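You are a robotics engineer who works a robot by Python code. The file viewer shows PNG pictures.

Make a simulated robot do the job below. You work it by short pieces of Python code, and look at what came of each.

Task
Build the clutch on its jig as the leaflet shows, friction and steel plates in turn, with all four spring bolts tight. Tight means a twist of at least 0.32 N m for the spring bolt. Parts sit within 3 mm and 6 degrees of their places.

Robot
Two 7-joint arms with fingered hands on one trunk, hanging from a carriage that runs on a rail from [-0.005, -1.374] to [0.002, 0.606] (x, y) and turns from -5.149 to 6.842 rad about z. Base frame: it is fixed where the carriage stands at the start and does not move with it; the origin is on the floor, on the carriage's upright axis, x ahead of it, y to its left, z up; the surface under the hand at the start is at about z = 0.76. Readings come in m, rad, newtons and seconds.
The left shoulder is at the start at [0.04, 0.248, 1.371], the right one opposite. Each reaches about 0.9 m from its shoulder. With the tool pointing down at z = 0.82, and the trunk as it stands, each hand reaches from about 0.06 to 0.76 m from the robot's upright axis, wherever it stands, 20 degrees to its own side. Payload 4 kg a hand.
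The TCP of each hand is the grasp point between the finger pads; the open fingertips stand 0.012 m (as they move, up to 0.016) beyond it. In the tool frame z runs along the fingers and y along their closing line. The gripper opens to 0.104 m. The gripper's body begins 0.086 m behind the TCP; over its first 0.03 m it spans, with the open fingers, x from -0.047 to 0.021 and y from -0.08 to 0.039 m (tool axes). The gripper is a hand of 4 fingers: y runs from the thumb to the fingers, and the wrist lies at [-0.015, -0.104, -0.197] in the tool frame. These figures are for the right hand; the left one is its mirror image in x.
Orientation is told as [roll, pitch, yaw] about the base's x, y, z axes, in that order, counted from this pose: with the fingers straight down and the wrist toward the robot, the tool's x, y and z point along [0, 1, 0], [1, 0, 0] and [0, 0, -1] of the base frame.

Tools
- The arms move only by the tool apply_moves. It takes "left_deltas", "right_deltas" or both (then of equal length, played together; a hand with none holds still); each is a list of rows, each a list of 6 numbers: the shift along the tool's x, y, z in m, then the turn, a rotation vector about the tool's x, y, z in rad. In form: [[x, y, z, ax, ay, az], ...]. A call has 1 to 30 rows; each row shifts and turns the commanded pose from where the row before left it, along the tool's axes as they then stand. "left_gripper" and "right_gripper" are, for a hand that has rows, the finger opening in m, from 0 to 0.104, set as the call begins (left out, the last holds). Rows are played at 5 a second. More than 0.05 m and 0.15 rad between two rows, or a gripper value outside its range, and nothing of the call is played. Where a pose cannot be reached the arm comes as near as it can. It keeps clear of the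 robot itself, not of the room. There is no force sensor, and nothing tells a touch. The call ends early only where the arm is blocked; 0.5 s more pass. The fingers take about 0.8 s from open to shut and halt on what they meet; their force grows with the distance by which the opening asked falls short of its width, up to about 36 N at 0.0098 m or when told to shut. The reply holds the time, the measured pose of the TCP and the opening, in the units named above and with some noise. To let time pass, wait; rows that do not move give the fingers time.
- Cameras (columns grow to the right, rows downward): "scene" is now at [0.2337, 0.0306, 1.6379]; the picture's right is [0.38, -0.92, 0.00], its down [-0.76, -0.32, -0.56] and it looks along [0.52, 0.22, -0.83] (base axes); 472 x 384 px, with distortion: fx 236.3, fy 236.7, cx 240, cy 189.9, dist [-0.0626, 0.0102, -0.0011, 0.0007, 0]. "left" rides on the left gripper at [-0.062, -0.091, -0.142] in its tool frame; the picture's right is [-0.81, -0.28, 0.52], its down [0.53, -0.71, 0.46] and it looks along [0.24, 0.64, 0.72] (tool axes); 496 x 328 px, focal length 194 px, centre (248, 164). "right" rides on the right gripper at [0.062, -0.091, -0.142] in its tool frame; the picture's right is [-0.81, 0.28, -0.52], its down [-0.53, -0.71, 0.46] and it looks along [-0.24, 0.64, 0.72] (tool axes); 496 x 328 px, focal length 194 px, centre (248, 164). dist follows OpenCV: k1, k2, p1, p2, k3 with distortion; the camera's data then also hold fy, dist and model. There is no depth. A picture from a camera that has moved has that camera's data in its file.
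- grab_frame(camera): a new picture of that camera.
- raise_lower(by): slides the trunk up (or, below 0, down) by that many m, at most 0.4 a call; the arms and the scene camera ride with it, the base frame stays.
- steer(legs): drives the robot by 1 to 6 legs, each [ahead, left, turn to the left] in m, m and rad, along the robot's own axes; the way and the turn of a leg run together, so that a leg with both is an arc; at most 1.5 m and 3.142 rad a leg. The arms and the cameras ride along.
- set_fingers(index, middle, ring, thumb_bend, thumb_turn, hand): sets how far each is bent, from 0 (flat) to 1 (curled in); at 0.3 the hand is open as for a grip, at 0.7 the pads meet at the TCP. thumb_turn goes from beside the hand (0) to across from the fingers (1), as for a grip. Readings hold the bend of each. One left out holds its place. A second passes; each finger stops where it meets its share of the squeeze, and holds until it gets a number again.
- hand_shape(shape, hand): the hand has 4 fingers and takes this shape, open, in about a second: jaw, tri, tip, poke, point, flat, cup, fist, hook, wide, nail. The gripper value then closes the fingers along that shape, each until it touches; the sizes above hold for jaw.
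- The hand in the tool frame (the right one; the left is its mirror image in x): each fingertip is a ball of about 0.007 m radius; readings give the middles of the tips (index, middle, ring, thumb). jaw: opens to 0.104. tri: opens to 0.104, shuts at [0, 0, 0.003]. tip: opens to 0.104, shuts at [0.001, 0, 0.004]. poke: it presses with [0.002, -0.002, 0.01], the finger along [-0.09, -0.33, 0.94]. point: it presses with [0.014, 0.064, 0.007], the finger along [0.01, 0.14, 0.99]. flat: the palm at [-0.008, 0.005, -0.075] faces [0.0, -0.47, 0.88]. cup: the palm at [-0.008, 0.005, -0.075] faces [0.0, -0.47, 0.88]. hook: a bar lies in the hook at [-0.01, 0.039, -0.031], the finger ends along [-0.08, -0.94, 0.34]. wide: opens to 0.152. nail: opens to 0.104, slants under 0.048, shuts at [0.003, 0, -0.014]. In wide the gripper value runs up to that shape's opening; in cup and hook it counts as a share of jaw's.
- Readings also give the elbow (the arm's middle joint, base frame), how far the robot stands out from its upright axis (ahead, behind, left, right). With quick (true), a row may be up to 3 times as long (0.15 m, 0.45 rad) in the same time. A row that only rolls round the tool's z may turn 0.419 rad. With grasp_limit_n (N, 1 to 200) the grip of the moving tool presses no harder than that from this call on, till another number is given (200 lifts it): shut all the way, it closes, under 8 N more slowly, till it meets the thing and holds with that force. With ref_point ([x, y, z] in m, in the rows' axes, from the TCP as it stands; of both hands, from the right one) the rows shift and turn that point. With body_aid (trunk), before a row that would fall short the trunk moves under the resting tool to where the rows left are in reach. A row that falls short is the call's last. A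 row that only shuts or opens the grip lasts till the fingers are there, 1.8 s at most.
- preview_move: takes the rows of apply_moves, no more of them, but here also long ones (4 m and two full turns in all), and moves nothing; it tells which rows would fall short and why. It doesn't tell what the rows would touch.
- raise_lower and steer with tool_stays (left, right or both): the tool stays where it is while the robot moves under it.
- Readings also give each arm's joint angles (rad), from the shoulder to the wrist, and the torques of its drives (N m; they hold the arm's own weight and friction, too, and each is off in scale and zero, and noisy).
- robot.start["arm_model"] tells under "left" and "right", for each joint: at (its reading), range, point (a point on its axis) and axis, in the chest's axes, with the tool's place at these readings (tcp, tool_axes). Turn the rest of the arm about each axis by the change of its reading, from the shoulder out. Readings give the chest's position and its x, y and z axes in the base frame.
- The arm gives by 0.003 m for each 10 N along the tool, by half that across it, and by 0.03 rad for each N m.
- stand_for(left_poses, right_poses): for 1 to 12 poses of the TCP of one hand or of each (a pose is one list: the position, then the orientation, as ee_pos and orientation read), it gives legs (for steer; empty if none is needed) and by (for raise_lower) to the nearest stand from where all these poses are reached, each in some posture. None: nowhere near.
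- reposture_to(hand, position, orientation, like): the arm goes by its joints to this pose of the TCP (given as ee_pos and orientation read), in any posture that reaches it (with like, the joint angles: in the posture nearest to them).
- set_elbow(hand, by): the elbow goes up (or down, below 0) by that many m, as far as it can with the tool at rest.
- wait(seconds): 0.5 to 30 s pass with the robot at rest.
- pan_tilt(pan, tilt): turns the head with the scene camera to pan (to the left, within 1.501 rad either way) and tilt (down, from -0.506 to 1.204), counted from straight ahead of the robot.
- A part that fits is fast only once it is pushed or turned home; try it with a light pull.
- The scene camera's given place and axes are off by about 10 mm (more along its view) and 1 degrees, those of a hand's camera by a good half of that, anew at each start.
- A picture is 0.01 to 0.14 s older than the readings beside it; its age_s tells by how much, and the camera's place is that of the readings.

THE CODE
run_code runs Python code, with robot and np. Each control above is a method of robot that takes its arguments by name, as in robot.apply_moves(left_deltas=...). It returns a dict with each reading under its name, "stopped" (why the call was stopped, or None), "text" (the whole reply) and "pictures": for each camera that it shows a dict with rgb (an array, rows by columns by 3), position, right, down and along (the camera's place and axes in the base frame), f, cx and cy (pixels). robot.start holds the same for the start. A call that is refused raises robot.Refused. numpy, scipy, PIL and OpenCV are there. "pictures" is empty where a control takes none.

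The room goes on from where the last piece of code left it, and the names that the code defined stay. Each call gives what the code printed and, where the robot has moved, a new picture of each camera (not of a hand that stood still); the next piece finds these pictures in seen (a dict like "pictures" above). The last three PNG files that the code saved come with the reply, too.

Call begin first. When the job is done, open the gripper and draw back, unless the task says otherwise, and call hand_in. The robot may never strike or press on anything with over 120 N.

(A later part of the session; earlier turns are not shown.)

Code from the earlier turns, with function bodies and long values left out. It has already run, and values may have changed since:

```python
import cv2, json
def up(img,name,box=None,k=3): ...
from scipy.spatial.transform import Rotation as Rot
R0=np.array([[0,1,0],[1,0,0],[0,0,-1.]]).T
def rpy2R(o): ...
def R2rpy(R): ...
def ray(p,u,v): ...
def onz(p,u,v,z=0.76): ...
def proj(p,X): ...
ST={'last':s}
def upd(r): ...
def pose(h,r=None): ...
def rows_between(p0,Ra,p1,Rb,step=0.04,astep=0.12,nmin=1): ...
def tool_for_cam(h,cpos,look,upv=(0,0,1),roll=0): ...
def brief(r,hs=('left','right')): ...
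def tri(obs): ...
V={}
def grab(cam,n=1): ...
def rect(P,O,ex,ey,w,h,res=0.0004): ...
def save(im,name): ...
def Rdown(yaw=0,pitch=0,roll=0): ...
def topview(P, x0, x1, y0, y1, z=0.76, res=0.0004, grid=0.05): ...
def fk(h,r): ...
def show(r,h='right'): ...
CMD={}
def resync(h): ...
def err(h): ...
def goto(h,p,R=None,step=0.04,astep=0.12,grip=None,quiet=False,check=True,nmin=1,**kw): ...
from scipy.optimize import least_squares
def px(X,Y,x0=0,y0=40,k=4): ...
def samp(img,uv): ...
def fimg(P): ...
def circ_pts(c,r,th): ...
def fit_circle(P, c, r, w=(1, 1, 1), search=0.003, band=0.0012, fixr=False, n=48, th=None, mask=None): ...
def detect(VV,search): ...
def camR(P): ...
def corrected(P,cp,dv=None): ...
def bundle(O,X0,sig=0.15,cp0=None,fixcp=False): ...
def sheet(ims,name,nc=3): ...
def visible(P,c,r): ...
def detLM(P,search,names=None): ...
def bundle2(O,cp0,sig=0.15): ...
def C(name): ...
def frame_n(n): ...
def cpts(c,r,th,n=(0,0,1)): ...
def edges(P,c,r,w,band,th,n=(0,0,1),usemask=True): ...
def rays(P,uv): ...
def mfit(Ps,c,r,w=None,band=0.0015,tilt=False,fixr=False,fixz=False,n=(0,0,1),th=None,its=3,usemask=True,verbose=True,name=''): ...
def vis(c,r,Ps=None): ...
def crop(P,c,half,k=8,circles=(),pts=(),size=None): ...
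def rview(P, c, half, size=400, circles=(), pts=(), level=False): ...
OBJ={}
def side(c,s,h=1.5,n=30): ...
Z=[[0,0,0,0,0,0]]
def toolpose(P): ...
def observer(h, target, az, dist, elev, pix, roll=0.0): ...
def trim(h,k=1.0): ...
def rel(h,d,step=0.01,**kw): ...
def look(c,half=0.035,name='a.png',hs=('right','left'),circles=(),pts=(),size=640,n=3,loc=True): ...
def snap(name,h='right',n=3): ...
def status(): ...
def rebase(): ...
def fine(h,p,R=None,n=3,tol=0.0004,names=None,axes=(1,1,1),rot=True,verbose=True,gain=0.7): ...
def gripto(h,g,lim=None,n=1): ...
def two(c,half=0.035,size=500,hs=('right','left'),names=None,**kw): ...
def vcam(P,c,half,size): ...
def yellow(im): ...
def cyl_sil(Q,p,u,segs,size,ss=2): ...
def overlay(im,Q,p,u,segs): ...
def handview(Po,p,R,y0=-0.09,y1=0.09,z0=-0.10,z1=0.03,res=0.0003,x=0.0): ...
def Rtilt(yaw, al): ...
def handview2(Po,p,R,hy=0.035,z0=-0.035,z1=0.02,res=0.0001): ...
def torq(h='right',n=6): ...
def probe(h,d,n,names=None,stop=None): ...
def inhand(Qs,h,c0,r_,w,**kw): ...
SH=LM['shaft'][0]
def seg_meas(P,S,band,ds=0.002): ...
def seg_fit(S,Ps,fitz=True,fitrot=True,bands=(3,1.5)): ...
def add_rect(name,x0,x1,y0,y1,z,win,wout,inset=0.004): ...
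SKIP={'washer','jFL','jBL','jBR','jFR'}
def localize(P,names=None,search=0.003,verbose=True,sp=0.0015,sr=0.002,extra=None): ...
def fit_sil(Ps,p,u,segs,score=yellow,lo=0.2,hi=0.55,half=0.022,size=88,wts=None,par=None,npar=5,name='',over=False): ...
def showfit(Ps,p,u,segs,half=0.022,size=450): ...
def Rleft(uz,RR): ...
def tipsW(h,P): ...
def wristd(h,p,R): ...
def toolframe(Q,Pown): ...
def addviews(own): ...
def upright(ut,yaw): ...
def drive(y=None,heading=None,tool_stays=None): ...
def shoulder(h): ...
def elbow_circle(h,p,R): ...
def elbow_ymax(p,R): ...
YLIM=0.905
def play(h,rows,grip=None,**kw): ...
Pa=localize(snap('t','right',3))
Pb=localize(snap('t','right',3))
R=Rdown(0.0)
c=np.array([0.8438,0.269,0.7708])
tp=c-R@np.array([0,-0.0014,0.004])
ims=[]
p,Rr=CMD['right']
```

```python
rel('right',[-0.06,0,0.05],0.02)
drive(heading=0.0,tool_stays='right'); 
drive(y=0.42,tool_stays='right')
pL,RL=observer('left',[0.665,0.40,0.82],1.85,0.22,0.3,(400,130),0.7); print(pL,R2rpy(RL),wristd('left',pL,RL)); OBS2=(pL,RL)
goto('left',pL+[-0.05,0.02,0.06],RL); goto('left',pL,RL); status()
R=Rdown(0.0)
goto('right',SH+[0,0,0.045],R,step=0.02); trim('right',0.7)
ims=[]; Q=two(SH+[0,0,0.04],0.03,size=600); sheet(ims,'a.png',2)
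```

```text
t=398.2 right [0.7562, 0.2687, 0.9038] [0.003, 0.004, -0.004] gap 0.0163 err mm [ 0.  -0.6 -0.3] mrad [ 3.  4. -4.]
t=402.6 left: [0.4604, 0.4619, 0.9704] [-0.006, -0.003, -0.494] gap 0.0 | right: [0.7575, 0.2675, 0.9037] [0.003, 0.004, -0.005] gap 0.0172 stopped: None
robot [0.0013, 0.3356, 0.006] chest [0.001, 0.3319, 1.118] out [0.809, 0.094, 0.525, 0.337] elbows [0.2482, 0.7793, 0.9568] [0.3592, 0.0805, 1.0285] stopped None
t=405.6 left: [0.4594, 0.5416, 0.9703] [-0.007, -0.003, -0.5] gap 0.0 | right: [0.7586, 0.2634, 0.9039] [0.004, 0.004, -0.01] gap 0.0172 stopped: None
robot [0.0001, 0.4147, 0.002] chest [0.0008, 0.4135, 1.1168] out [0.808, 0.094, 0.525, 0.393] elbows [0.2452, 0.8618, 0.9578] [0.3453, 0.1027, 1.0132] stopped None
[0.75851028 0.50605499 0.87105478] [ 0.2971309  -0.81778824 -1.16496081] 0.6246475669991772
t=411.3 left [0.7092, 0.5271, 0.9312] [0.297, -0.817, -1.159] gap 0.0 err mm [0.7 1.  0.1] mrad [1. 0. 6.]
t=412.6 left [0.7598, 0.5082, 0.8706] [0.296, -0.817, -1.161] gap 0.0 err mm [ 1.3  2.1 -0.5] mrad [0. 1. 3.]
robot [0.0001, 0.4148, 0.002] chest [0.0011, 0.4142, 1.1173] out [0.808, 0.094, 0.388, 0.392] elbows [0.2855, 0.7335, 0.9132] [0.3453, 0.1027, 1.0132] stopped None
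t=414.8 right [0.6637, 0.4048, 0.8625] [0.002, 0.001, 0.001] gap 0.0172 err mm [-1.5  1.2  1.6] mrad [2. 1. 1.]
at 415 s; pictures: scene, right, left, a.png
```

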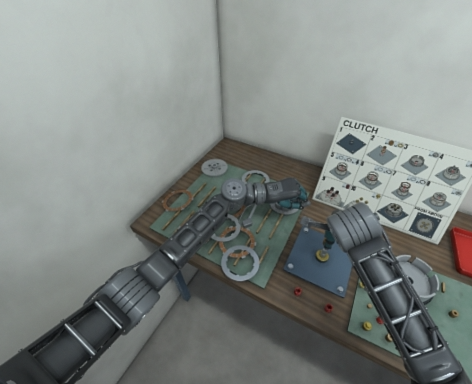

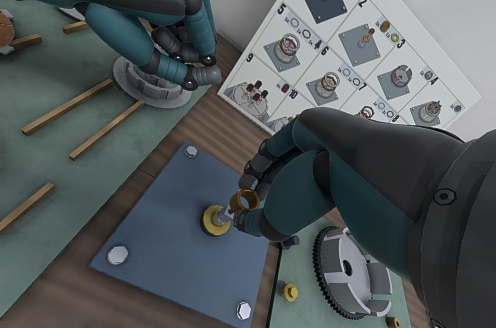

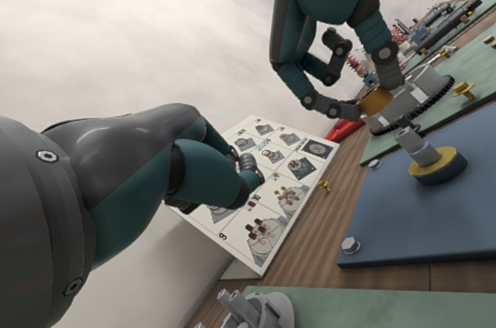

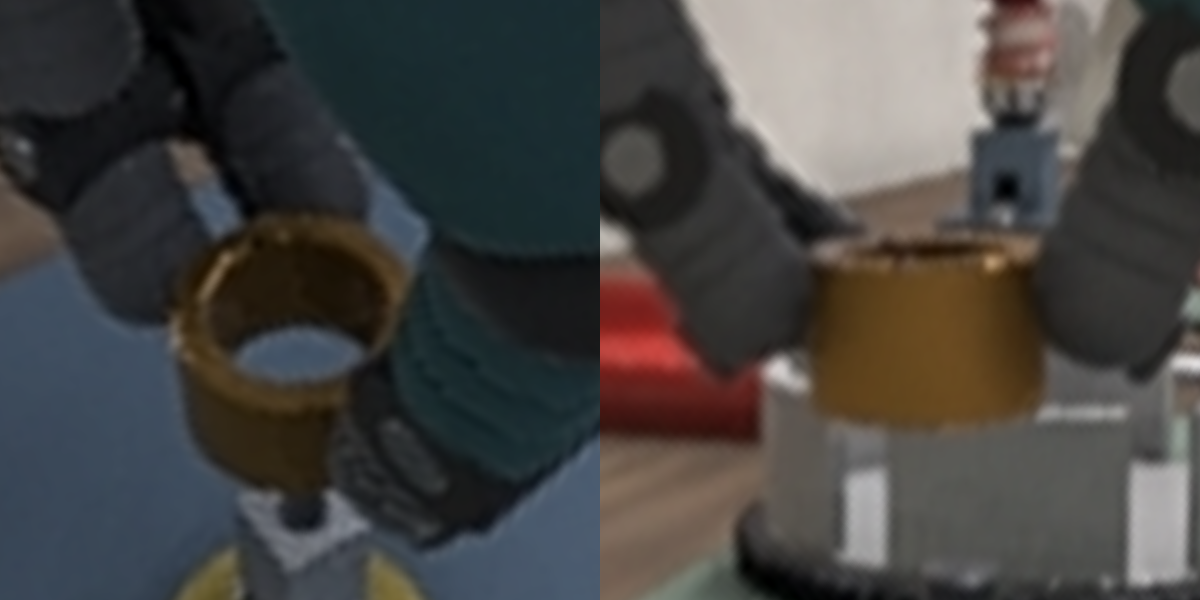

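```python
def axframe(u):
    u=np.array(u,float)/np.linalg.norm(u); a=np.array([1,0,0.])-u*u[0]; a/=np.linalg.norm(a); return a,np.cross(u,a),u
def model_pts(P,p,u,items,phi=0.0):
    # items: ('c',z,r,side,halfangle,w) circle arcs; ('s',z0,z1,r,w) side silhouettes. returns local pts (a,b,u coords), local tangents, local outward, w
    a,b,u=axframe(u); v=P['position']-p; azc=np.arctan2(v@b,v@a); dist=np.hypot(v@a,v@b); L=[]
    for it in items:
        if it[0]=='c':
            _,z,r_,sd,ha,w=it; n=max(8,int(2*ha*r_/0.0012)); n=min(n,90)
            th=(azc if sd=='near' else azc+np.pi)+np.linspace(-ha,ha,n)
            X=np.stack([r_*np.cos(th),r_*np.sin(th),np.full(n,z)],1); T=np.stack([-np.sin(th),np.cos(th),0*th],1); O=np.stack([np.cos(th),np.sin(th),0*th],1)
            L.append((X,T,O,w))
        elif it[0]=='s':
            _,z0,z1,r_,w=it; zz=np.linspace(z0,z1,max(3,int(abs(z1-z0)/0.0012)))
            for sg in (1,-1):
                th=azc+sg*np.arccos(r_/dist); O=np.tile([np.cos(th),np.sin(th),0],(len(zz),1))
                L.append((O*r_+np.outer(zz,[0,0,1.]),np.tile([0,0,1.],(len(zz),1)),O,w))
    return L
def edge_search(P,X,T,O,w,band,gmin=6):
    uv0=proj(P,X); tg=proj(P,X+T*0.0002)-uv0; tg/=np.linalg.norm(tg,axis=1)[:,None]+1e-12
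    nr=np.stack([tg[:,1],-tg[:,0]],1); nr*=np.sign(((proj(P,X+O*0.0005)-uv0)*nr).sum(1)+1e-12)[:,None]
    rs=np.arange(-band,band+1e-9,0.2); uv=uv0[:,None]+rs[None,:,None]*nr[:,None]
    S=samp(fimg(P),uv.reshape(-1,2)).reshape(len(X),len(rs),3); G=-(S[:,2:]-S[:,:-2])/0.4
    gr=np.linalg.norm(G,axis=2) if w is None else G@np.array(w,float)
    k=gr.argmax(1); gm=gr.max(1); i=np.arange(len(X)); ok=(k>0)&(k<gr.shape[1]-1)&(gm>gmin)
    kk=np.clip(k,1,gr.shape[1]-2); den=gr[i,kk-1]-2*gr[i,kk]+gr[i,kk+1]
    off=np.where(den<0,0.5*(gr[i,kk-1]-gr[i,kk+1])/np.where(den<0,den,1),0)
    e=uv0+(rs[kk+1]+off*0.2)[:,None]*nr
    ok&=(uv0[:,0]>3)&(uv0[:,0]<P['rgb'].shape[1]-4)&(uv0[:,1]>3)&(uv0[:,1]<P['rgb'].shape[0]-4)
    return ok,e,nr
def efit(views,p,u,bands=(3,2,1.2),fixu=False,name='',su=0.2,verbose=True):
    p=np.array(p,float); u=np.array(u,float)/np.linalg.norm(u); p0=p.copy(); u0=u.copy()
    for band in bands:
        D=[]; F=np.stack(axframe(u),1)
        for P,items in views:
            for X,T,O,w in model_pts(P,p,u,items):
                ok,e,nr=edge_search(P,p+X@F.T,T@F.T,O@F.T,w,band)
                if ok.any(): D.append((P,X[ok],e[ok],nr[ok]))
        def un(x): 
            v=u+(0 if fixu else 1)*(x[3]*F[:,0]+x[4]*F[:,1])*0.05; return p+x[:3]*0.001,v/np.linalg.norm(v)
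        def res(x):
            pp,uu=un(x); G=np.stack(axframe(uu),1)
            return np.concatenate([((proj(P,pp+X@G.T)-e)*nr).sum(1) for P,X,e,nr in D]+[(pp-p0)/0.02,(uu-u0)/su*0.3,x[3:]*1e-3])
        so=least_squares(res,np.zeros(5),loss='cauchy',f_scale=band/5); p,u=un(so.x)
    if verbose: print(name,'p',p.round(4),'u',u.round(3),'n',len(so.fun),'inl',(np.abs(so.fun)<0.35).mean().round(2))
    return p,u
def eshow(views,p,u,half,size=500,c=None):
    out=[]; F=np.stack(axframe(u),1); c=p if c is None else c
    for P,items in views:
        im=rview(P,c,half,size); Qv=vcam(P,c,half,size)
        for X,T,O,w in model_pts(P,p,u,items):
            for q in proj(Qv,p+X@F.T): cv2.circle(im,(int(round(q[0])),int(round(q[1]))),1,(0,255,255),-1)
        out.append(im)
    return out
BR=(1,0,-1); NBR=(-1,0,1)
bushR=[('c',0,0.0118,'far',1.8,BR),('c',0,0.0084,'far',1.4,(-1,-0.7,0)),('c',-0.016,0.0085,'far',0.7,NBR),('c',-0.016,0.0118,'near',1.2,BR),('s',-0.002,-0.015,0.0118,BR)]
bushL=[('c',-0.016,0.0118,'near',1.3,BR),('s',-0.002,-0.015,0.0118,BR),('c',0,0.0118,'far',1.2,None)]
p,Rr=toolpose(V['kright'])
vw=[(Q['right'],bushR),(Q['left'],bushL)]
pb,ub=efit(vw,p+Rr@[0,-0.003,0.001],[0,0,1],name='bush'); print('in hand',Rr.T@(pb-p)*1000,Rr.T@ub)
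sheet(eshow(vw,pb,ub,0.022,600),'a.png',2)
```

```text
bush p [0.6608 0.406  0.8614] u [-0.02  -0.053  0.998] n 128 inl 0.64
in hand [ 0.49876911 -2.56569811 -0.01714719] [-0.0480716  -0.01804018 -0.99868097]
at 415 s; pictures: a.png
```

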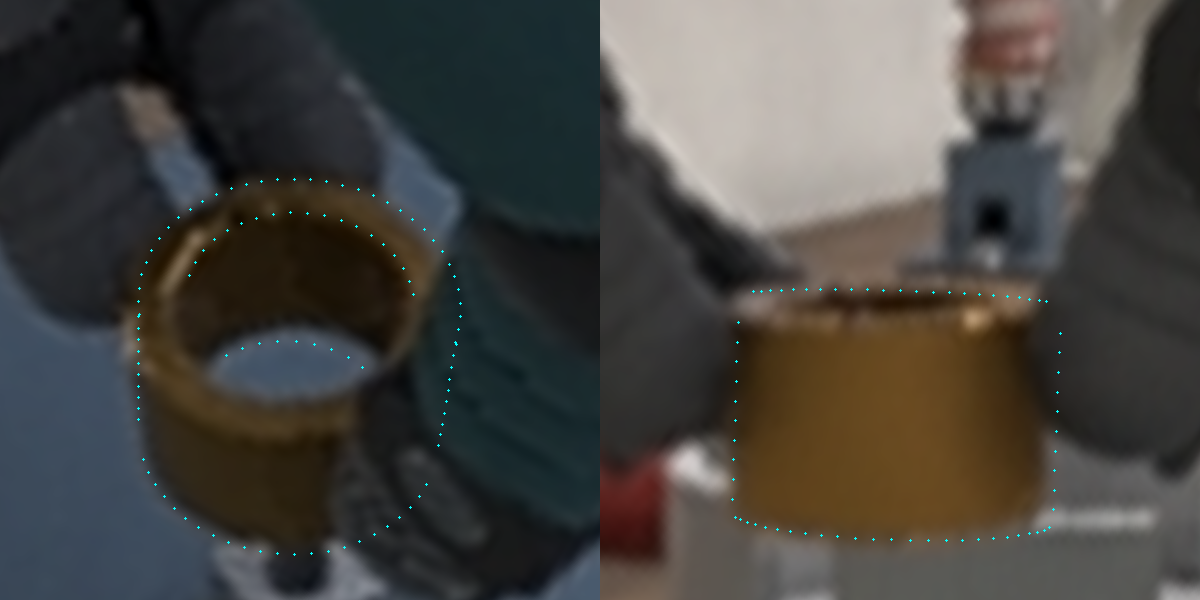

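```python
_edge_search=edge_search
PRED=[None]
def edge_search(P,X,T,O,w,band,gmin=6):
    ok,e,nr=_edge_search(P,X,T,O,w,band,gmin)
    if PRED[0] is not None:
        I=fimg(P); ok&=PRED[0](samp(I,e-nr*1.0))|PRED[0](samp(I,e+nr*1.0))
    return ok,e,nr
brown=lambda c:(c[:,0]-c[:,2])>0.33*c[:,0]+2
PRED[0]=brown
bushR=[('c',0,0.0118,'far',1.8,BR),('c',0,0.0086,'far',1.4,(-1,-0.7,0)),('c',-0.0158,0.0086,'far',0.7,NBR),('c',-0.0158,0.0118,'near',1.2,BR),('s',-0.002,-0.015,0.0118,BR)]
bushL=[('c',-0.0158,0.0118,'near',1.3,BR),('s',-0.002,-0.015,0.0118,BR)]
vw=[(Q['right'],bushR),(Q['left'],bushL)]
pb,ub=efit(vw,pb,[0,0,1],name='bush'); ct=Rr.T@(pb-p); ut=Rr.T@ub; print('in hand',ct*1000,ut)
def level(ut,yaw):
    # tool orientation that makes the held axis ut (tool frame, pointing up) vertical
    return upright(-(R0@ut),yaw)[0]
R=level(ut,0.0); tp=SH+[0,0,0.0158]-R@ct
goto('right',tp+[0,0,0.008],R,step=0.008)
fine('right',tp+[0,0,0.003],R,n=4,tol=0.0003)
Q={h:localize(snap('k'+h,h,4)) for h in ('right','left')}; p,Rr=toolpose(V['kright'])
vw=[(Q['right'],bushR),(Q['left'],bushL)]
pb,ub=efit(vw,p+Rr@ct,Rr@ut,name='bush'); print('bottom-shaft',(pb-0.0158*ub-SH)*1000)
sq=[SH+[a*0.006,b*0.006,z] for a in (1,-1) for b in (1,-1) for z in (0,-0.018)]
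ims=eshow(vw,pb,ub,0.028,700,c=SH+[0,0,0.002])
for im,P in zip(ims,Q.values()):
    for q in proj(vcam(P,SH+[0,0,0.002],0.028,700),np.array(sq)): cv2.circle(im,(int(round(q[0])),int(round(q[1]))),2,(255,0,255),-1)
sheet(ims,'a.png',2)
```

```text
bush p [0.6605 0.4067 0.8618] u [-0.024 -0.     1.   ] n 103 inl 0.64
in hand [ 1.24676035 -2.81549729 -0.37725921] [ 0.00436752 -0.02178742 -0.99975309]
t=415.9 right [0.6681, 0.4017, 0.8375] [0.002, 0.02, 0.0] gap 0.0172 err mm [ 0.1 -0.7 -1.7] mrad [-2. -2.  0.]
fine right [ 0.2  0.1 -3.4] [-2.  4.  0.] lm8 -> [ 0.4  0.5 -1.5] [-3.  6. -1.] lm8 -> [ 0.5  0.4 -0.8] [ 1. -2. -1.] lm6 -> [-0.1  0.3 -0.4] [ 0. -2. -1.] lm8 -> [-0.4  0.4 -0.3] [-1. -2. -1.] lm8
loc right ['shaft'] 22 dv [-0.3 -0.3 -0.5  4.1 -1.  -0.3] sd [0.09 0.1  0.08 1.22 1.22 0.51] med res 0.46
loc left [] 18 dv [-0.7 -2.5  0.6  0.1 -0.8 -1.9] sd [0.32 0.26 0.25 0.7  0.96 1.02] med res 0.35
bush p [0.6657 0.4036 0.8351] u [-0.011  0.034  0.999] n 106 inl 0.69
bottom-shaft [ 0.61469291 -0.60300471  3.44207866]
at 418 s; pictures: scene, right, a.png
```

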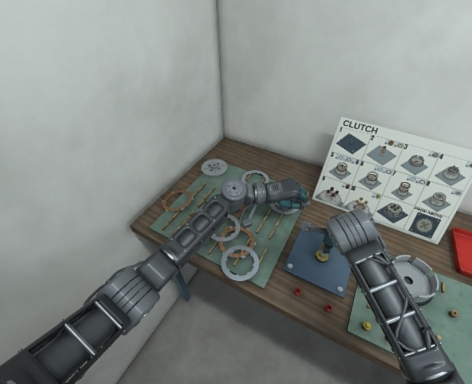

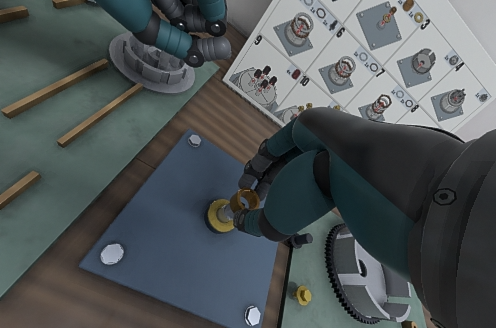

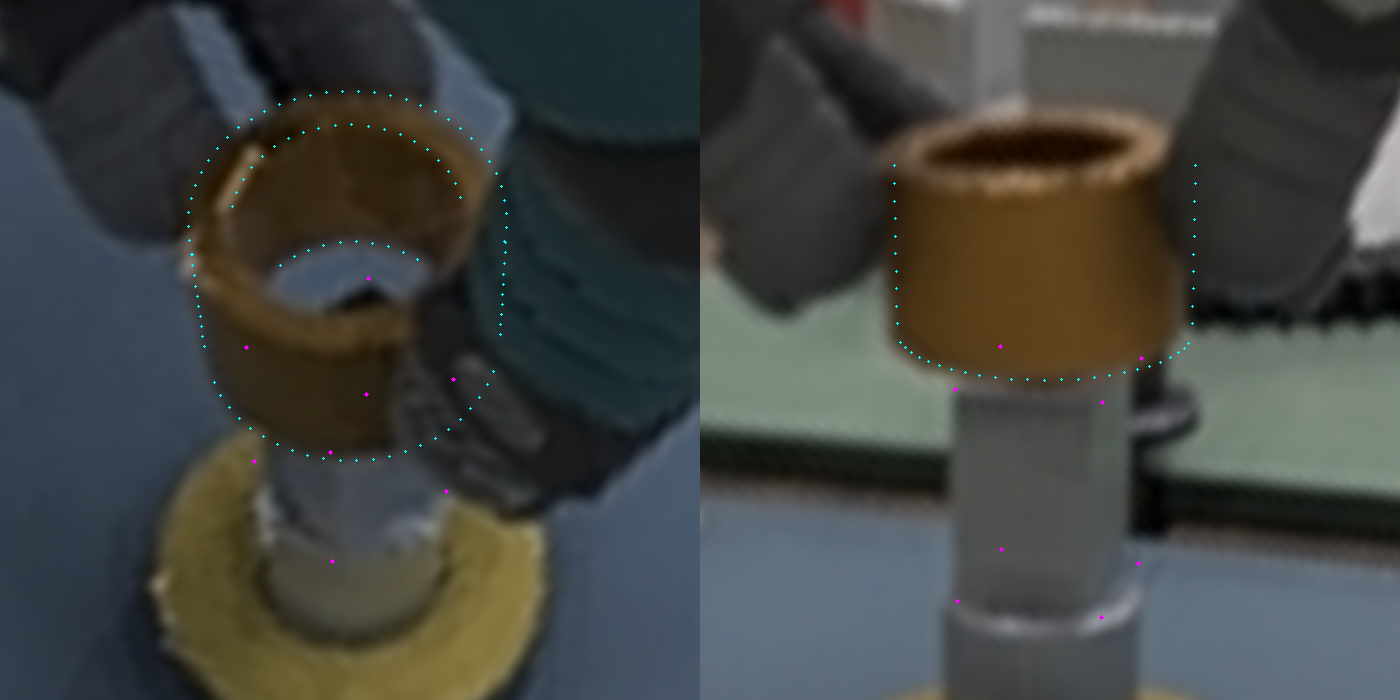

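```python
rel('right',[0,-0.0002,-0.007],0.001)
Q={h:localize(snap('k'+h,h,3),verbose=False) for h in ('right','left')}; p,Rr=toolpose(V['kright'])
vw=[(Q['right'],bushR),(Q['left'],bushL)]
pb,ub=efit(vw,p+Rr@ct,Rr@ut,name='bush'); print('bottom-shaft',(pb-0.0158*ub-SH)*1000,'in hand',Rr.T@(pb-p)*1000,ST['last']['right_joint torques'])
sheet(eshow(vw,pb,ub,0.028,600,c=SH),'a.png',2)
```

```text
t=419.9 right [0.6675, 0.4026, 0.8277] [0.0, 0.026, 0.0] gap 0.0176 err mm [-1.3 -0.4 -0.3] mrad [-2.  0.  0.]
bush p [0.6648 0.4041 0.8273] u [-0.024  0.088  0.996] n 102 inl 0.67
bottom-shaft [-0.07806989 -0.93207514 -4.31230783] in hand [ 1.5840702  -2.99105812 -0.32575266] [18.54, -2.1, 5.8, 5.36, -0.4, 0.47, 0.09]
at 420 s; pictures: scene, right, a.png
```

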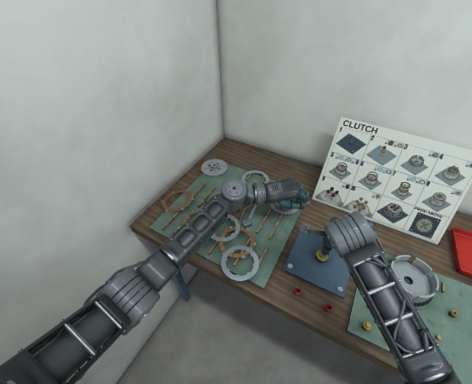

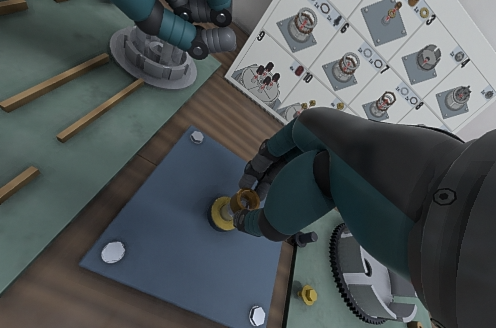

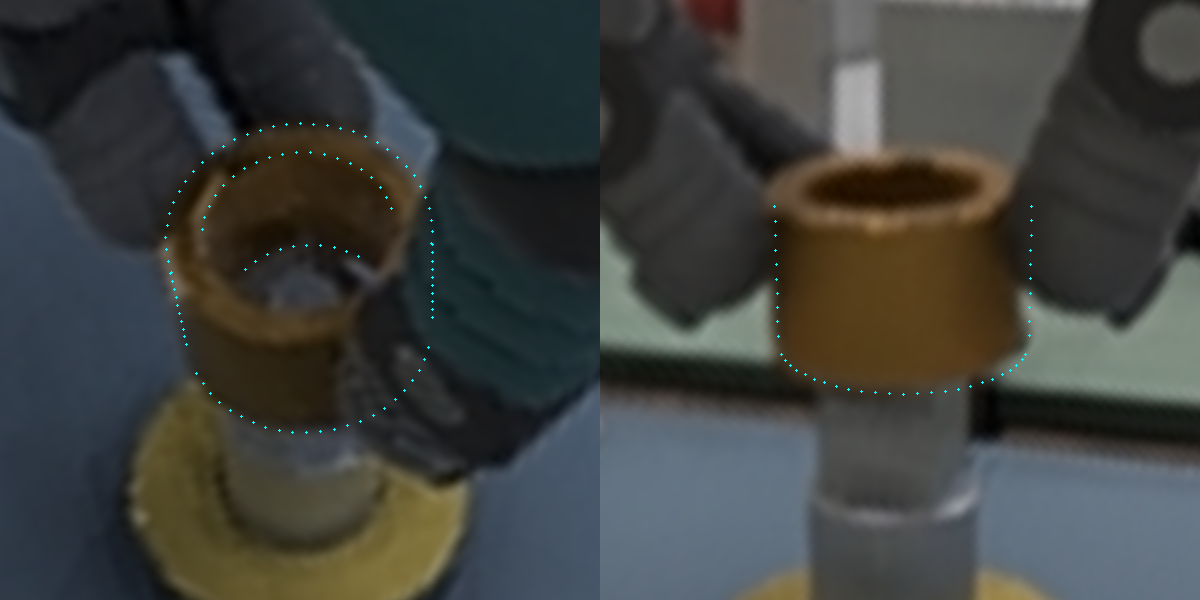

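```python
ims=[]
for dz in (0.012,0.008,0.0105):
    rel('right',[0,0,-dz],0.002)
    Q={h:localize(snap('k'+h,h,3),verbose=False) for h in ('right','left')}; p,Rr=toolpose(V['kright'])
    vw=[(Q['right'],bushR[:2]+bushR[3:]),(Q['left'],bushL)]
    pb,ub=efit(vw,p+Rr@ct,Rr@ut,name='bush'); ih=Rr.T@(pb-p); print('bottom-shaft',(pb-0.0158*ub-SH)*1000,'in hand',ih*1000,ST['last']['right_joint torques'])
    ims+=eshow(vw,pb,ub,0.028,400,c=SH-[0,0,0.018])
    if ih[2]<ct[2]-0.002: break
sheet(ims,'a.png',2)
```

```text
t=421.3 right [0.6673, 0.4024, 0.8155] [0.0, 0.026, 0.0] gap 0.0175 err mm [-1.5 -0.6 -0.5] mrad [-2.  0.  0.]
bush p [0.6648 0.4038 0.816 ] u [0.062 0.019 0.998] n 96 inl 0.64
bottom-shaft [ -1.35622419  -0.10306024 -15.58313529] in hand [ 1.37304287 -2.94827179 -1.03042962] [18.45, -2.18, 5.8, 5.35, -0.39, 0.49, 0.11]
t=422.9 right [0.6679, 0.4026, 0.8078] [-0.002, 0.026, 0.0] gap 0.0175 err mm [-0.9 -0.4 -0.2] mrad [-4.  0.  0.]
bush p [0.6643 0.4042 0.8091] u [-0.037  0.093  0.995] n 54 inl 0.81
bottom-shaft [ -0.30575857  -0.89269314 -22.48596796] in hand [ 1.72116125 -3.44079797 -1.235081  ] [18.43, -3.69, 5.48, 5.68, -0.17, 0.42, 0.17]
t=424.8 right [0.6674, 0.4031, 0.7972] [-0.002, 0.026, 0.0] gap 0.0158 err mm [-1.4  0.1 -0.3] mrad [-4.  0.  0.]
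bush p [0.6654 0.4035 0.7988] u [0.07  0.058 0.996] n 33 inl 0.76
bottom-shaft [ -0.97250352  -1.03169683 -32.80672414] in hand [ 0.62222278 -2.89478203 -0.84933909] [18.36, -2.87, 5.49, 6.02, -0.31, 0.7, 0.2]
at 425 s; pictures: scene, right, a.png
```

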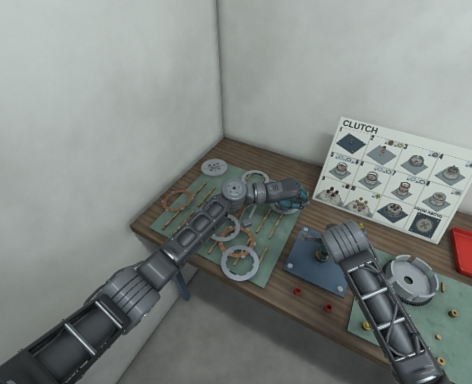

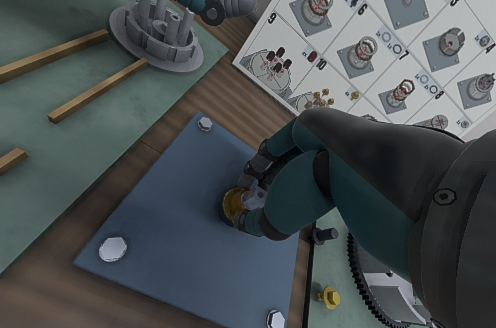

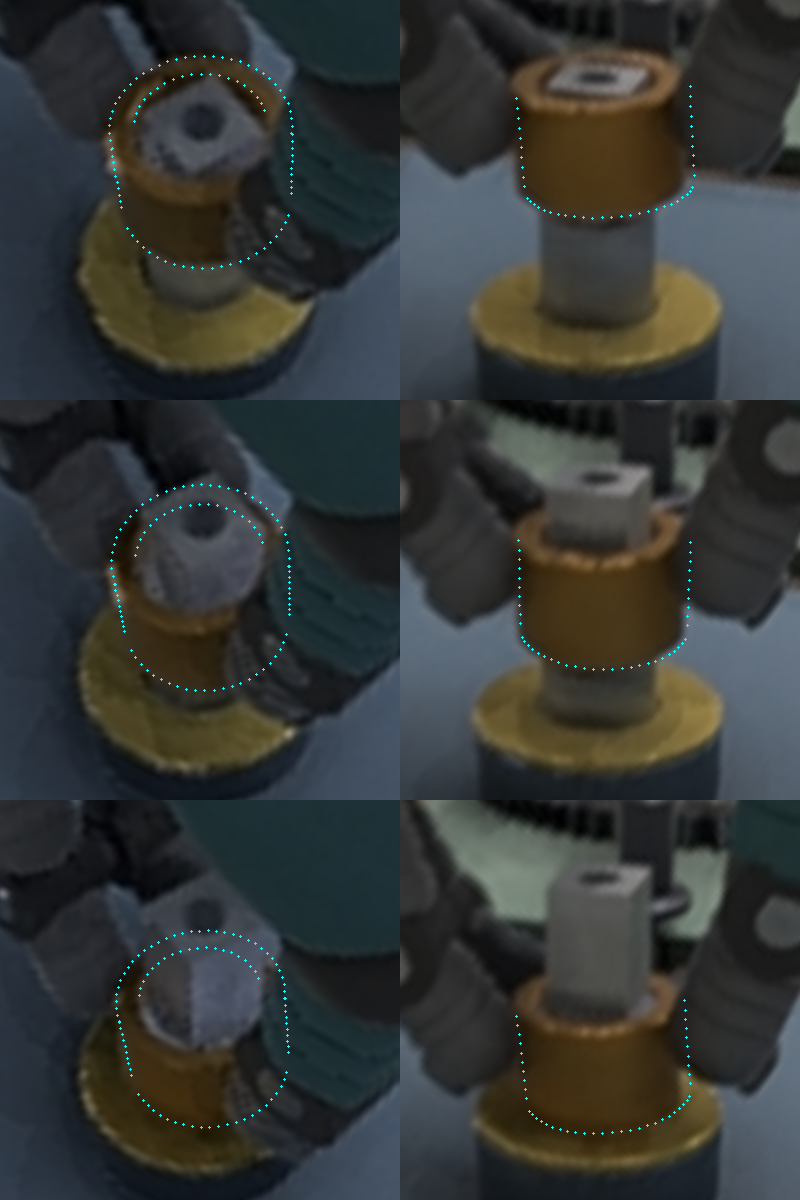

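```python
rel('right',[0,0,-0.0035],0.0012); print(ST['last']['right_joint torques'])
gripto('right',0.04,n=3); rel('right',[0,0,0.07],0.012)
ims=[]; Q=two(SH-[0,0,0.025],0.03,size=500)
pb,ub=efit([(Q['right'],bushR[:1]+bushR[3:]),(Q['left'],bushL+bushR[:1])],[SH[0],SH[1],0.796],[0,0,1],fixu=True,name='bush top'); PRED[0]=None
sheet(ims,'a.png',2)
upd(robot.hand_shape(shape='fist',hand='right'))
FA=np.array([0.912,0.14,0.815])
pR,RRo=observer('right',FA,np.pi+0.1,0.16,0.6,(110,130),-0.5); print(pR,R2rpy(RRo),wristd('right',pR,RRo))
```

```text
t=425.7 right [0.6689, 0.403, 0.7965] [-0.001, 0.025, 0.001] gap 0.0175 err mm [ 0.1 -0.   2.5] mrad [-3. -1.  1.]
[16.51, -2.96, 4.75, 5.44, -0.03, 0.67, 0.2]
t=427.3 grip right 0.04 -> gap 0.0415 tips [[0.0089, 0.0261, 0.0026], [-0.0082, 0.0282, 0.0027], [-0.0253, -0.0072, -0.0565], [0.0007, -0.0287, 0.0025]]
t=428.8 right [0.6675, 0.4019, 0.8644] [0.001, 0.026, 0.0] gap 0.0415 err mm [-1.3 -1.1  0.4] mrad [-1.  0.  0.]
bush top p [0.6657 0.4018 0.7964] u [0. 0. 1.] n 40 inl 0.88
[0.90384381 0.02194758 0.82674471] [-0.13543175 -0.45608629 -0.18149515] 0.7116318805800398
at 430 s; pictures: scene, right, a.png
```

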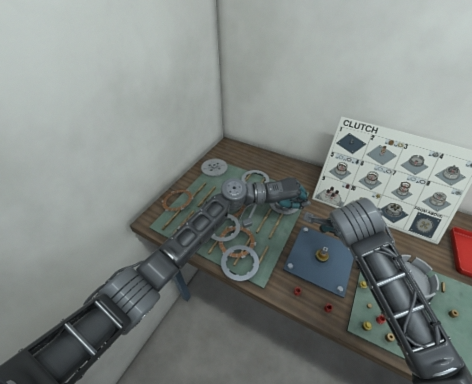

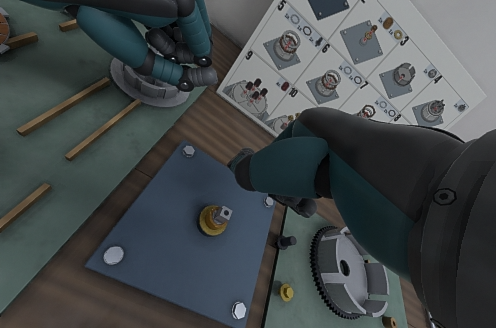

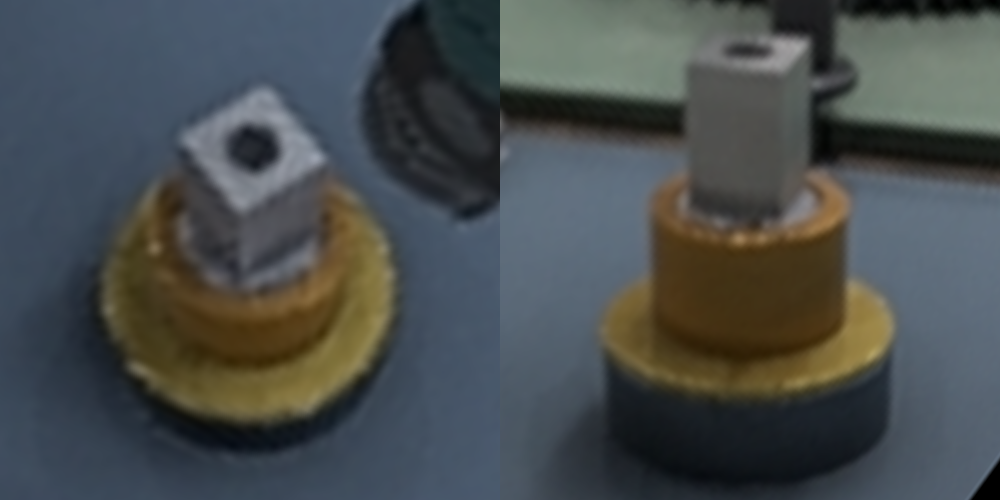

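```python
LO2=np.array([0.889,0.30,0.766]); Lup=np.array([0.12,0,0.265]); Lup/=np.linalg.norm(Lup)
def leafrect(P,res=0.0002): return rect(P,LO2+Lup*0.11,[0,-1,0],-Lup,0.22,0.11,res)
cands=[C(v) for v in ('c1','c2','c4','j3','c8','c0','l5','l4')]+[C(dict(V['leaf1'],hand='right')),Pa,Pb]
ims=[leafrect(P,0.0004) for P in cands]; sheet(ims,'a.png',3)
```

```text
at 430 s; pictures: a.png
```

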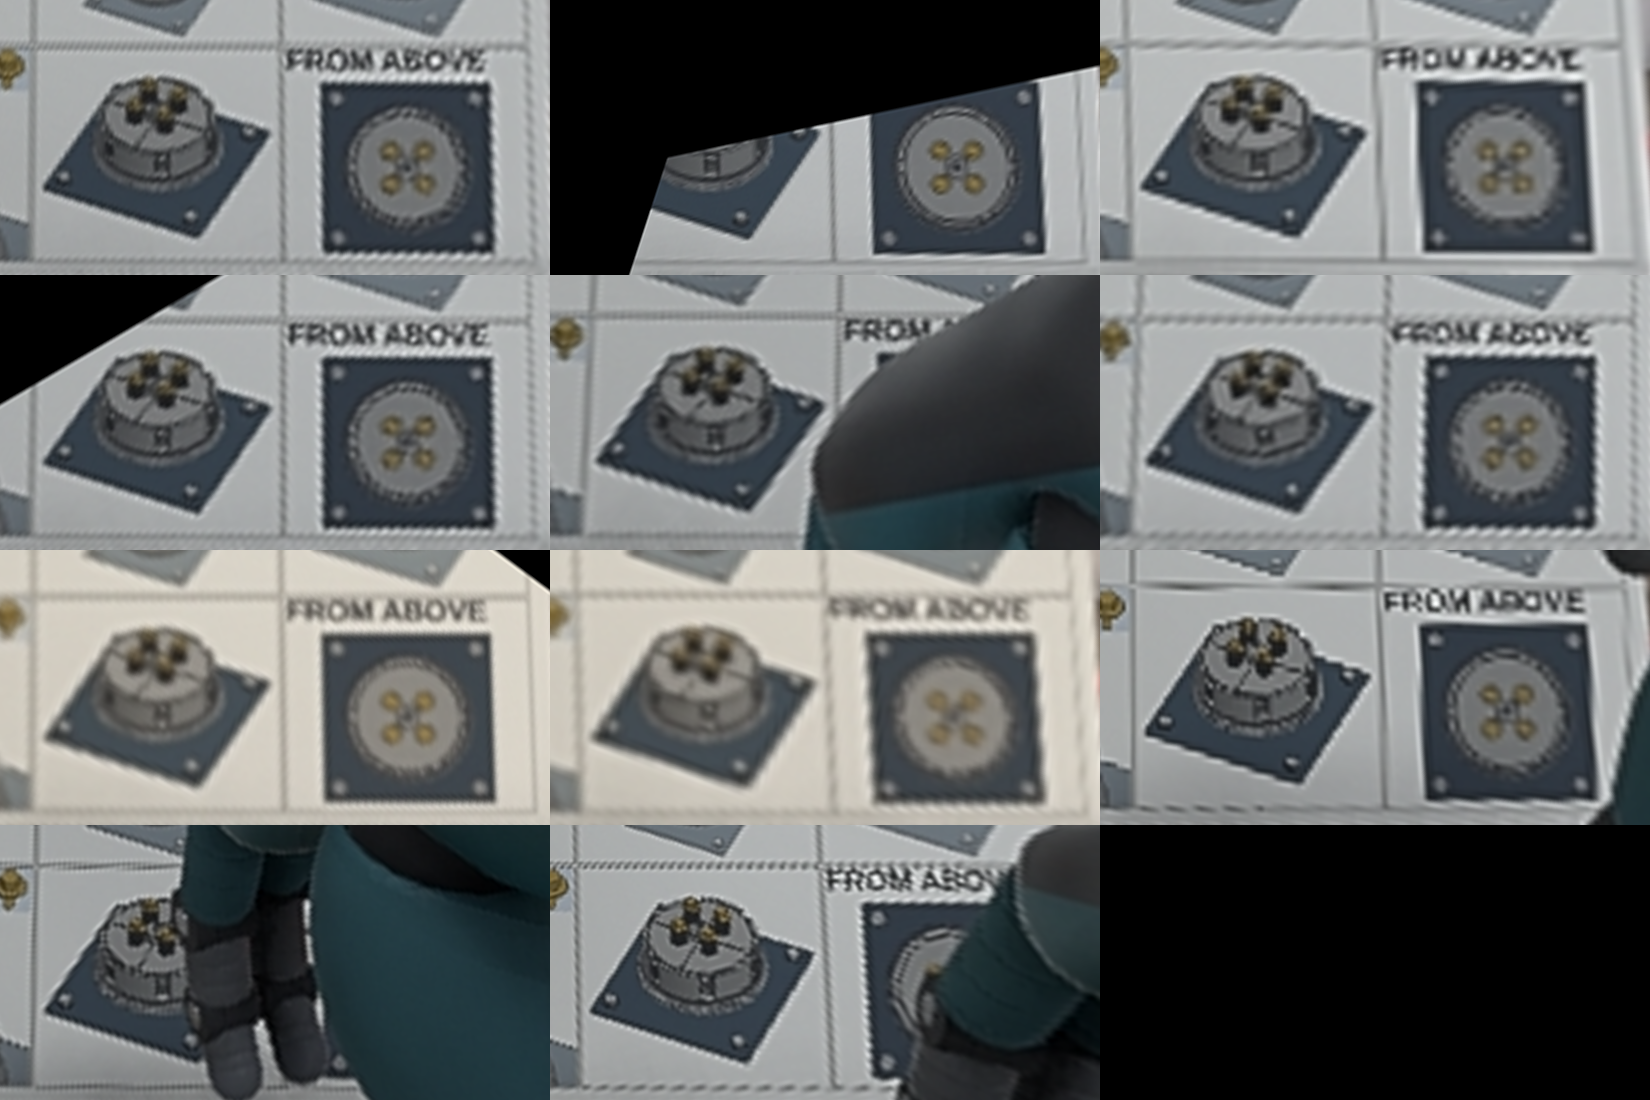

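```python
def polar(P,c,r0,r1,n=(0,0,1),res=0.0002,nth=1440):
    th=np.arange(nth)*2*np.pi/nth; rs=np.arange(r0,r1,res)
    uv=proj(P,np.vstack([cpts(c,r_,th,n) for r_ in rs])).astype(np.float32).reshape(len(rs),nth,2)
    im=cv2.remap(P['rgb'],uv[...,0],uv[...,1],cv2.INTER_CUBIC)
    return im
def polarsheet(Ps,c,r0,r1,name,n=(0,0,1),marks=()):
    L=[]
    for P in Ps:
        im=polar(P,c,r0,r1,n).copy()
        for a in range(0,360,30): cv2.line(im,(a*4,0),(a*4,6),(255,255,0),1); cv2.putText(im,str(a),(a*4+2,12),0,0.35,(255,255,0),1)
        for a in marks: cv2.line(im,(int(round(a%360*4)),im.shape[0]-14),(int(round(a%360*4)),im.shape[0]),(255,0,255),1)
        L.append(im)
    save(np.vstack(L),name)
BC=np.array([0.7021,0.1664,0.8113])
polarsheet([C(v) for v in ('c7','c2','c9','j3','j4','c1')],BC,0.048,0.068,'a.png',marks=[4.5+60*k+s_ for k in range(6) for s_ in (-7,7)])
upd(robot.hand_shape(shape='wide',hand='right')); play('right',Z,grip=0.14,grasp_limit_n=200)
R=Rdown(np.radians(-20.3)); tp=np.array([BC[0],BC[1],0.7955])-R@np.array([-0.0055,-0.0005,-0.001])
goto('right',tp+[0,0,0.09],R); trim('right',0.7); status()
```

```text
t=434.2 right [0.701, 0.1708, 0.8853] [-0.004, -0.003, -0.353] gap 0.1414 err mm [-3.5 -0.6  0.8] mrad [-5. -1.  1.]
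robot [0.0001, 0.4148, 0.002] chest [0.0017, 0.4136, 1.1157] out [0.785, 0.094, 0.388, 0.463] elbows [0.2837, 0.7331, 0.9106] [0.3013, 0.0366, 0.9731] stopped None
at 434 s; pictures: scene, right, a.png
```

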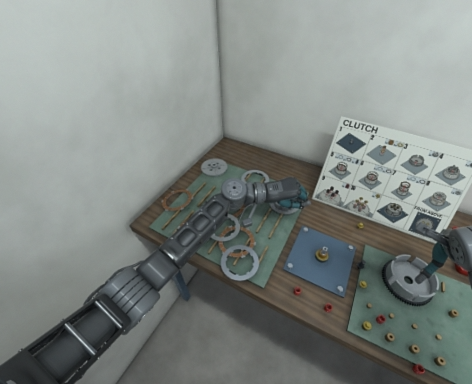

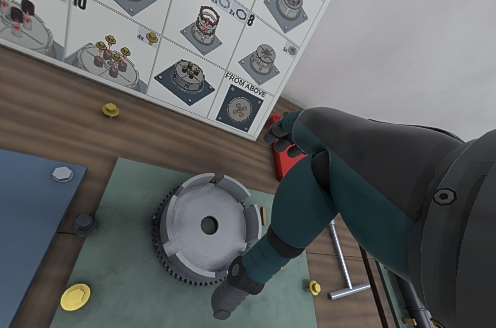

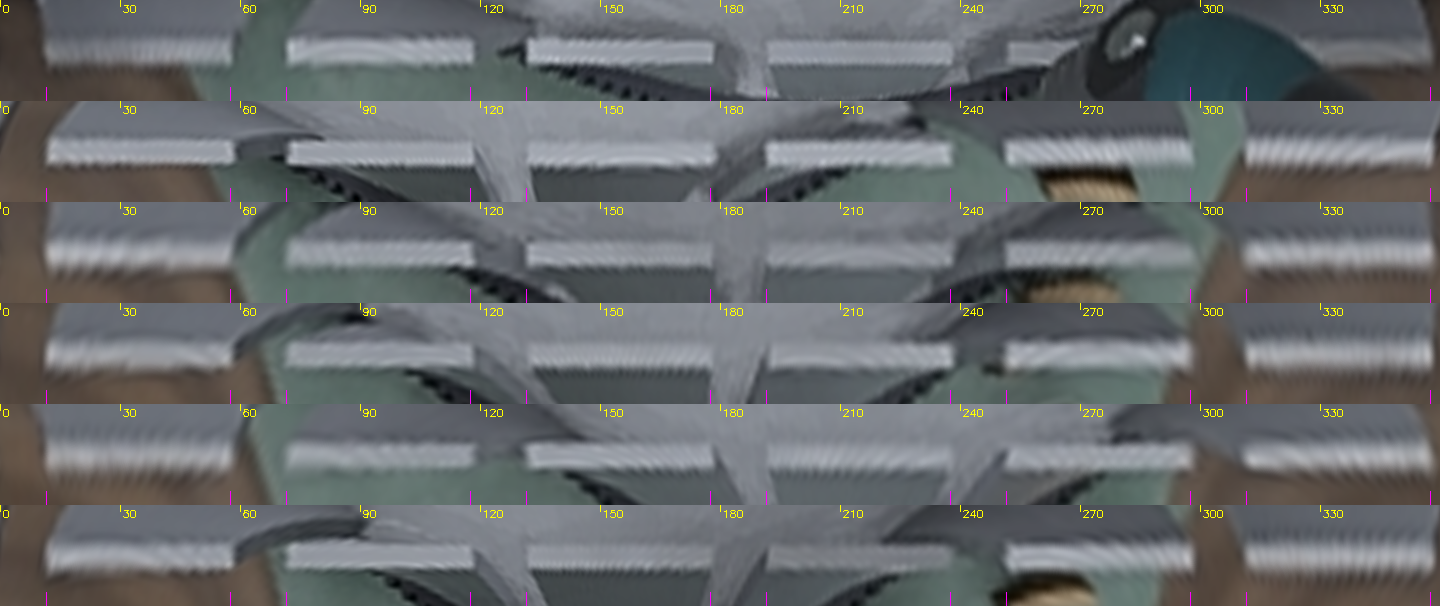

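```python
goto('right',tp+[0,0,0.04],R,step=0.015); fine('right',tp+[0,0,0.04],R,n=2)
rel('right',[0,0,-0.04],0.008); fine('right',tp,R,n=2)
SKIP.add('bhole')
t0=np.array(ST['last']['right_joint torques'])
gripto('right',0.125,200,n=2); gripto('right',0.0,25,n=4)
P1=localize(snap('t','right',3))
rel('right',[0,0,0.015],0.004); upd(robot.wait(seconds=1)); P2=localize(snap('kright','right',3)); print(ST['last']['right_joint torques'],t0,ST['last']['right_fingertips'])
up(P1['rgb'],'a.png',(100,60,340,328),3); up(P2['rgb'],'b.png',(100,60,340,328),3)
```

```text
t=435.5 right [0.7046, 0.171, 0.8341] [-0.006, -0.004, -0.353] gap 0.1414 err mm [ 0.1 -0.4 -0.4] mrad [-7. -2.  1.]
fine right [ 0.6  0.4 -0.3] [ 2.  2. -1.] lm3 -> [-1.   0.6 -0.2] [ 3.  1. -3.] lm4 -> [-1.1  0.2 -0.3] [ 3.  3. -1.] lm3
t=437.8 right [0.7056, 0.1717, 0.7941] [-0.006, -0.004, -0.353] gap 0.1413 err mm [ 1.3 -0.4 -0.1] mrad [-7. -2.  1.]
fine right [-1.2 -0.7 -0. ] [ 3.  2. -1.] lm3 -> [-0.1 -0.9 -1.1] [ 3.  5. -1.] lm3 -> [-0.7 -0.2 -0.4] [ 3.  4. -2.] lm3
t=440.9 grip right 0.125 -> gap 0.1218 tips [[0.0058, 0.0685, -0.0032], [-0.0112, 0.0656, 0.0005], [-0.027, 0.0621, -0.0012], [-0.0003, -0.0688, -0.0031]]
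t=442.3 grip right 0.0 -> gap 0.1185 tips [[0.0059, 0.0662, -0.0021], [-0.01, 0.0655, 0.0005], [-0.028, 0.0615, -0.0013], [0.0011, -0.0646, -0.0012]]
loc right [] 11 dv [-0.2 -0.7  0.6  0.1 -0.6 -1.6] sd [0.24 0.1  0.13 0.92 1.47 0.92] med res 0.33
t=444.4 right [0.7059, 0.1736, 0.8085] [-0.003, -0.001, -0.351] gap 0.1171 err mm [2.6 2.7 0.1] mrad [-3.  0.  3.]
loc right [] 11 dv [-0.3 -0.4 -1.3  2.9 -1.2 -1.6] sd [0.24 0.12 0.15 1.01 1.49 0.82] med res 0.34
[23.03, 2.49, 8.37, 7.05, -1.05, 0.93, 0.12] [18.27  2.15  6.51  4.85 -0.47  0.47  0.03] [[0.0059, 0.0662, -0.0021], [-0.011, 0.065, 0.0007], [-0.028, 0.0615, -0.0013], [-0.0006, -0.0644, -0.0012]]
at 445 s; pictures: scene, right, a.png, b.png
```

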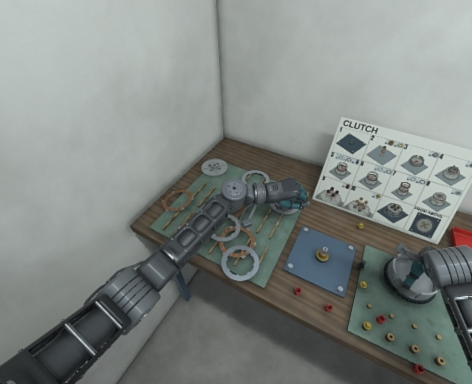

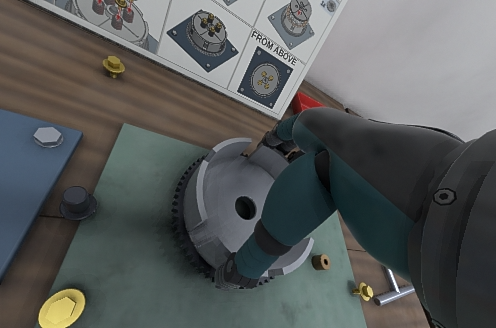

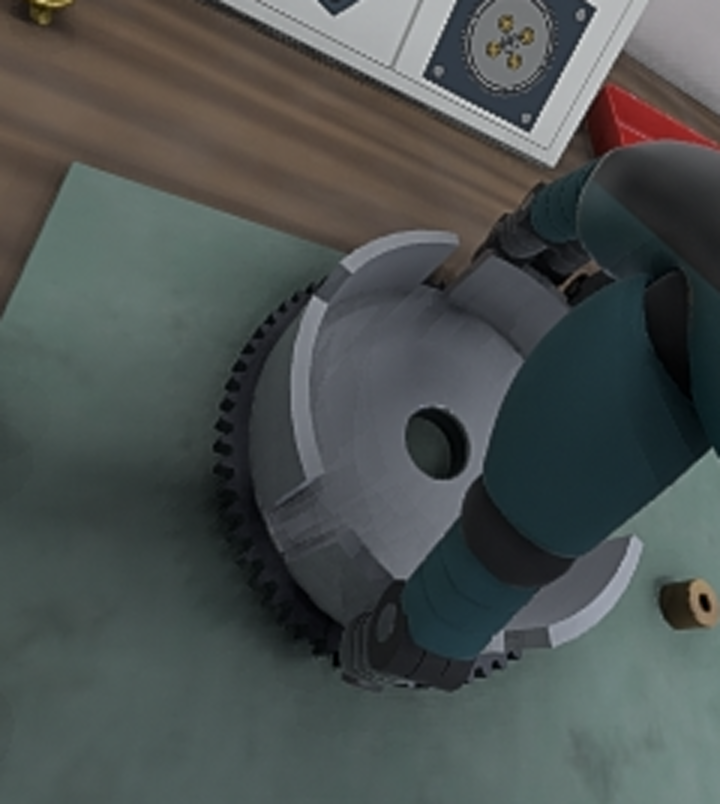

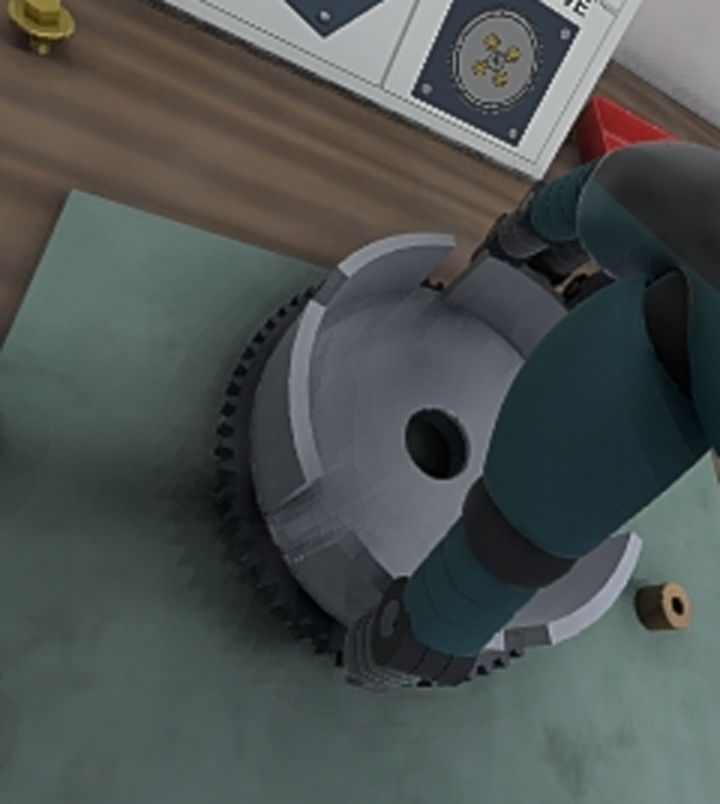

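```python
pL,RL=observer('left',[0.665,0.40,0.81],1.85,0.27,0.25,(400,140),0.7); print(pL,wristd('left',pL,RL)); OBS3=(pL,RL)
goto('left',pL,RL)
rel('right',[0,0,0.052],0.012)
R=Rdown(np.radians(-20.3+24.85))
tp=np.array([SH[0],SH[1],0.858])-R@np.array([-0.0055,-0.0005,0])
goto('right',tp,R,step=0.018,astep=0.05)
Q={h:localize(snap('k'+h,h,3)) for h in ('right','left')}; p,Rr=toolpose(V['kright'])
GR=(1,1,1); NG=(-1,-1,-1)
# origin: centre of rim top
baskR=[('c',0,0.0605,'far',3.1,GR),('c',0,0.056,'far',3.1,NG),('c',-0.0328,0.012,'far',3.1,NG)]
baskL=[('c',0,0.0605,'near',1.4,GR),('s',-0.003,-0.03,0.0605,None),('c',-0.0433,0.066,'near',1.3,NG)]
vw=[(Q['right'],baskR),(Q['left'],baskL[:1])]
pb,ub=efit(vw,p+Rr@[-0.0055,0,-0.0165],[0,0,1],name='basket'); ct=Rr.T@(pb-p); ut=Rr.T@ub; print(ct*1000,ut)
sheet(eshow([(Q['right'],baskR),(Q['left'],baskL)],pb,ub,0.085,750,c=pb-[0,0,0.025]),'a.png',2)
```

```text
[0.74187668 0.55077055 0.87471923] 0.6210900098730382
t=446.4 left [0.7385, 0.5513, 0.8748] [0.295, -0.898, -1.189] gap 0.0 err mm [-3.4  0.5  0.1] mrad [ 2. -1.  2.]
t=448.6 right [0.7041, 0.1713, 0.8608] [-0.003, -0.001, -0.351] gap 0.1163 err mm [0.8 0.4 0.4] mrad [-3.  0.  3.]
t=451.9 right [0.6671, 0.4104, 0.8595] [0.004, 0.001, 0.081] gap 0.1162 err mm [1.8 1.3 1.5] mrad [4. 1. 2.]
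loc right [] 22 dv [ 0.   0.3  0.2  2.  -3.8 -0.4] sd [0.11 0.07 0.11 0.42 0.96 0.44] med res 0.31
loc left ['shaft'] 20 dv [-2.  -0.   1.7  2.5 -4.7 -1.5] sd [0.26 0.25 0.17 0.51 0.69 0.99] med res 0.43
basket p [0.6662 0.4048 0.8745] u [ 0.021 -0.015  1.   ] n 226 inl 0.58
[ -5.31849617  -0.36604203 -14.80076845] [-0.01153592  0.02324567 -0.99966322]
at 452 s; pictures: scene, right, left, a.png
```

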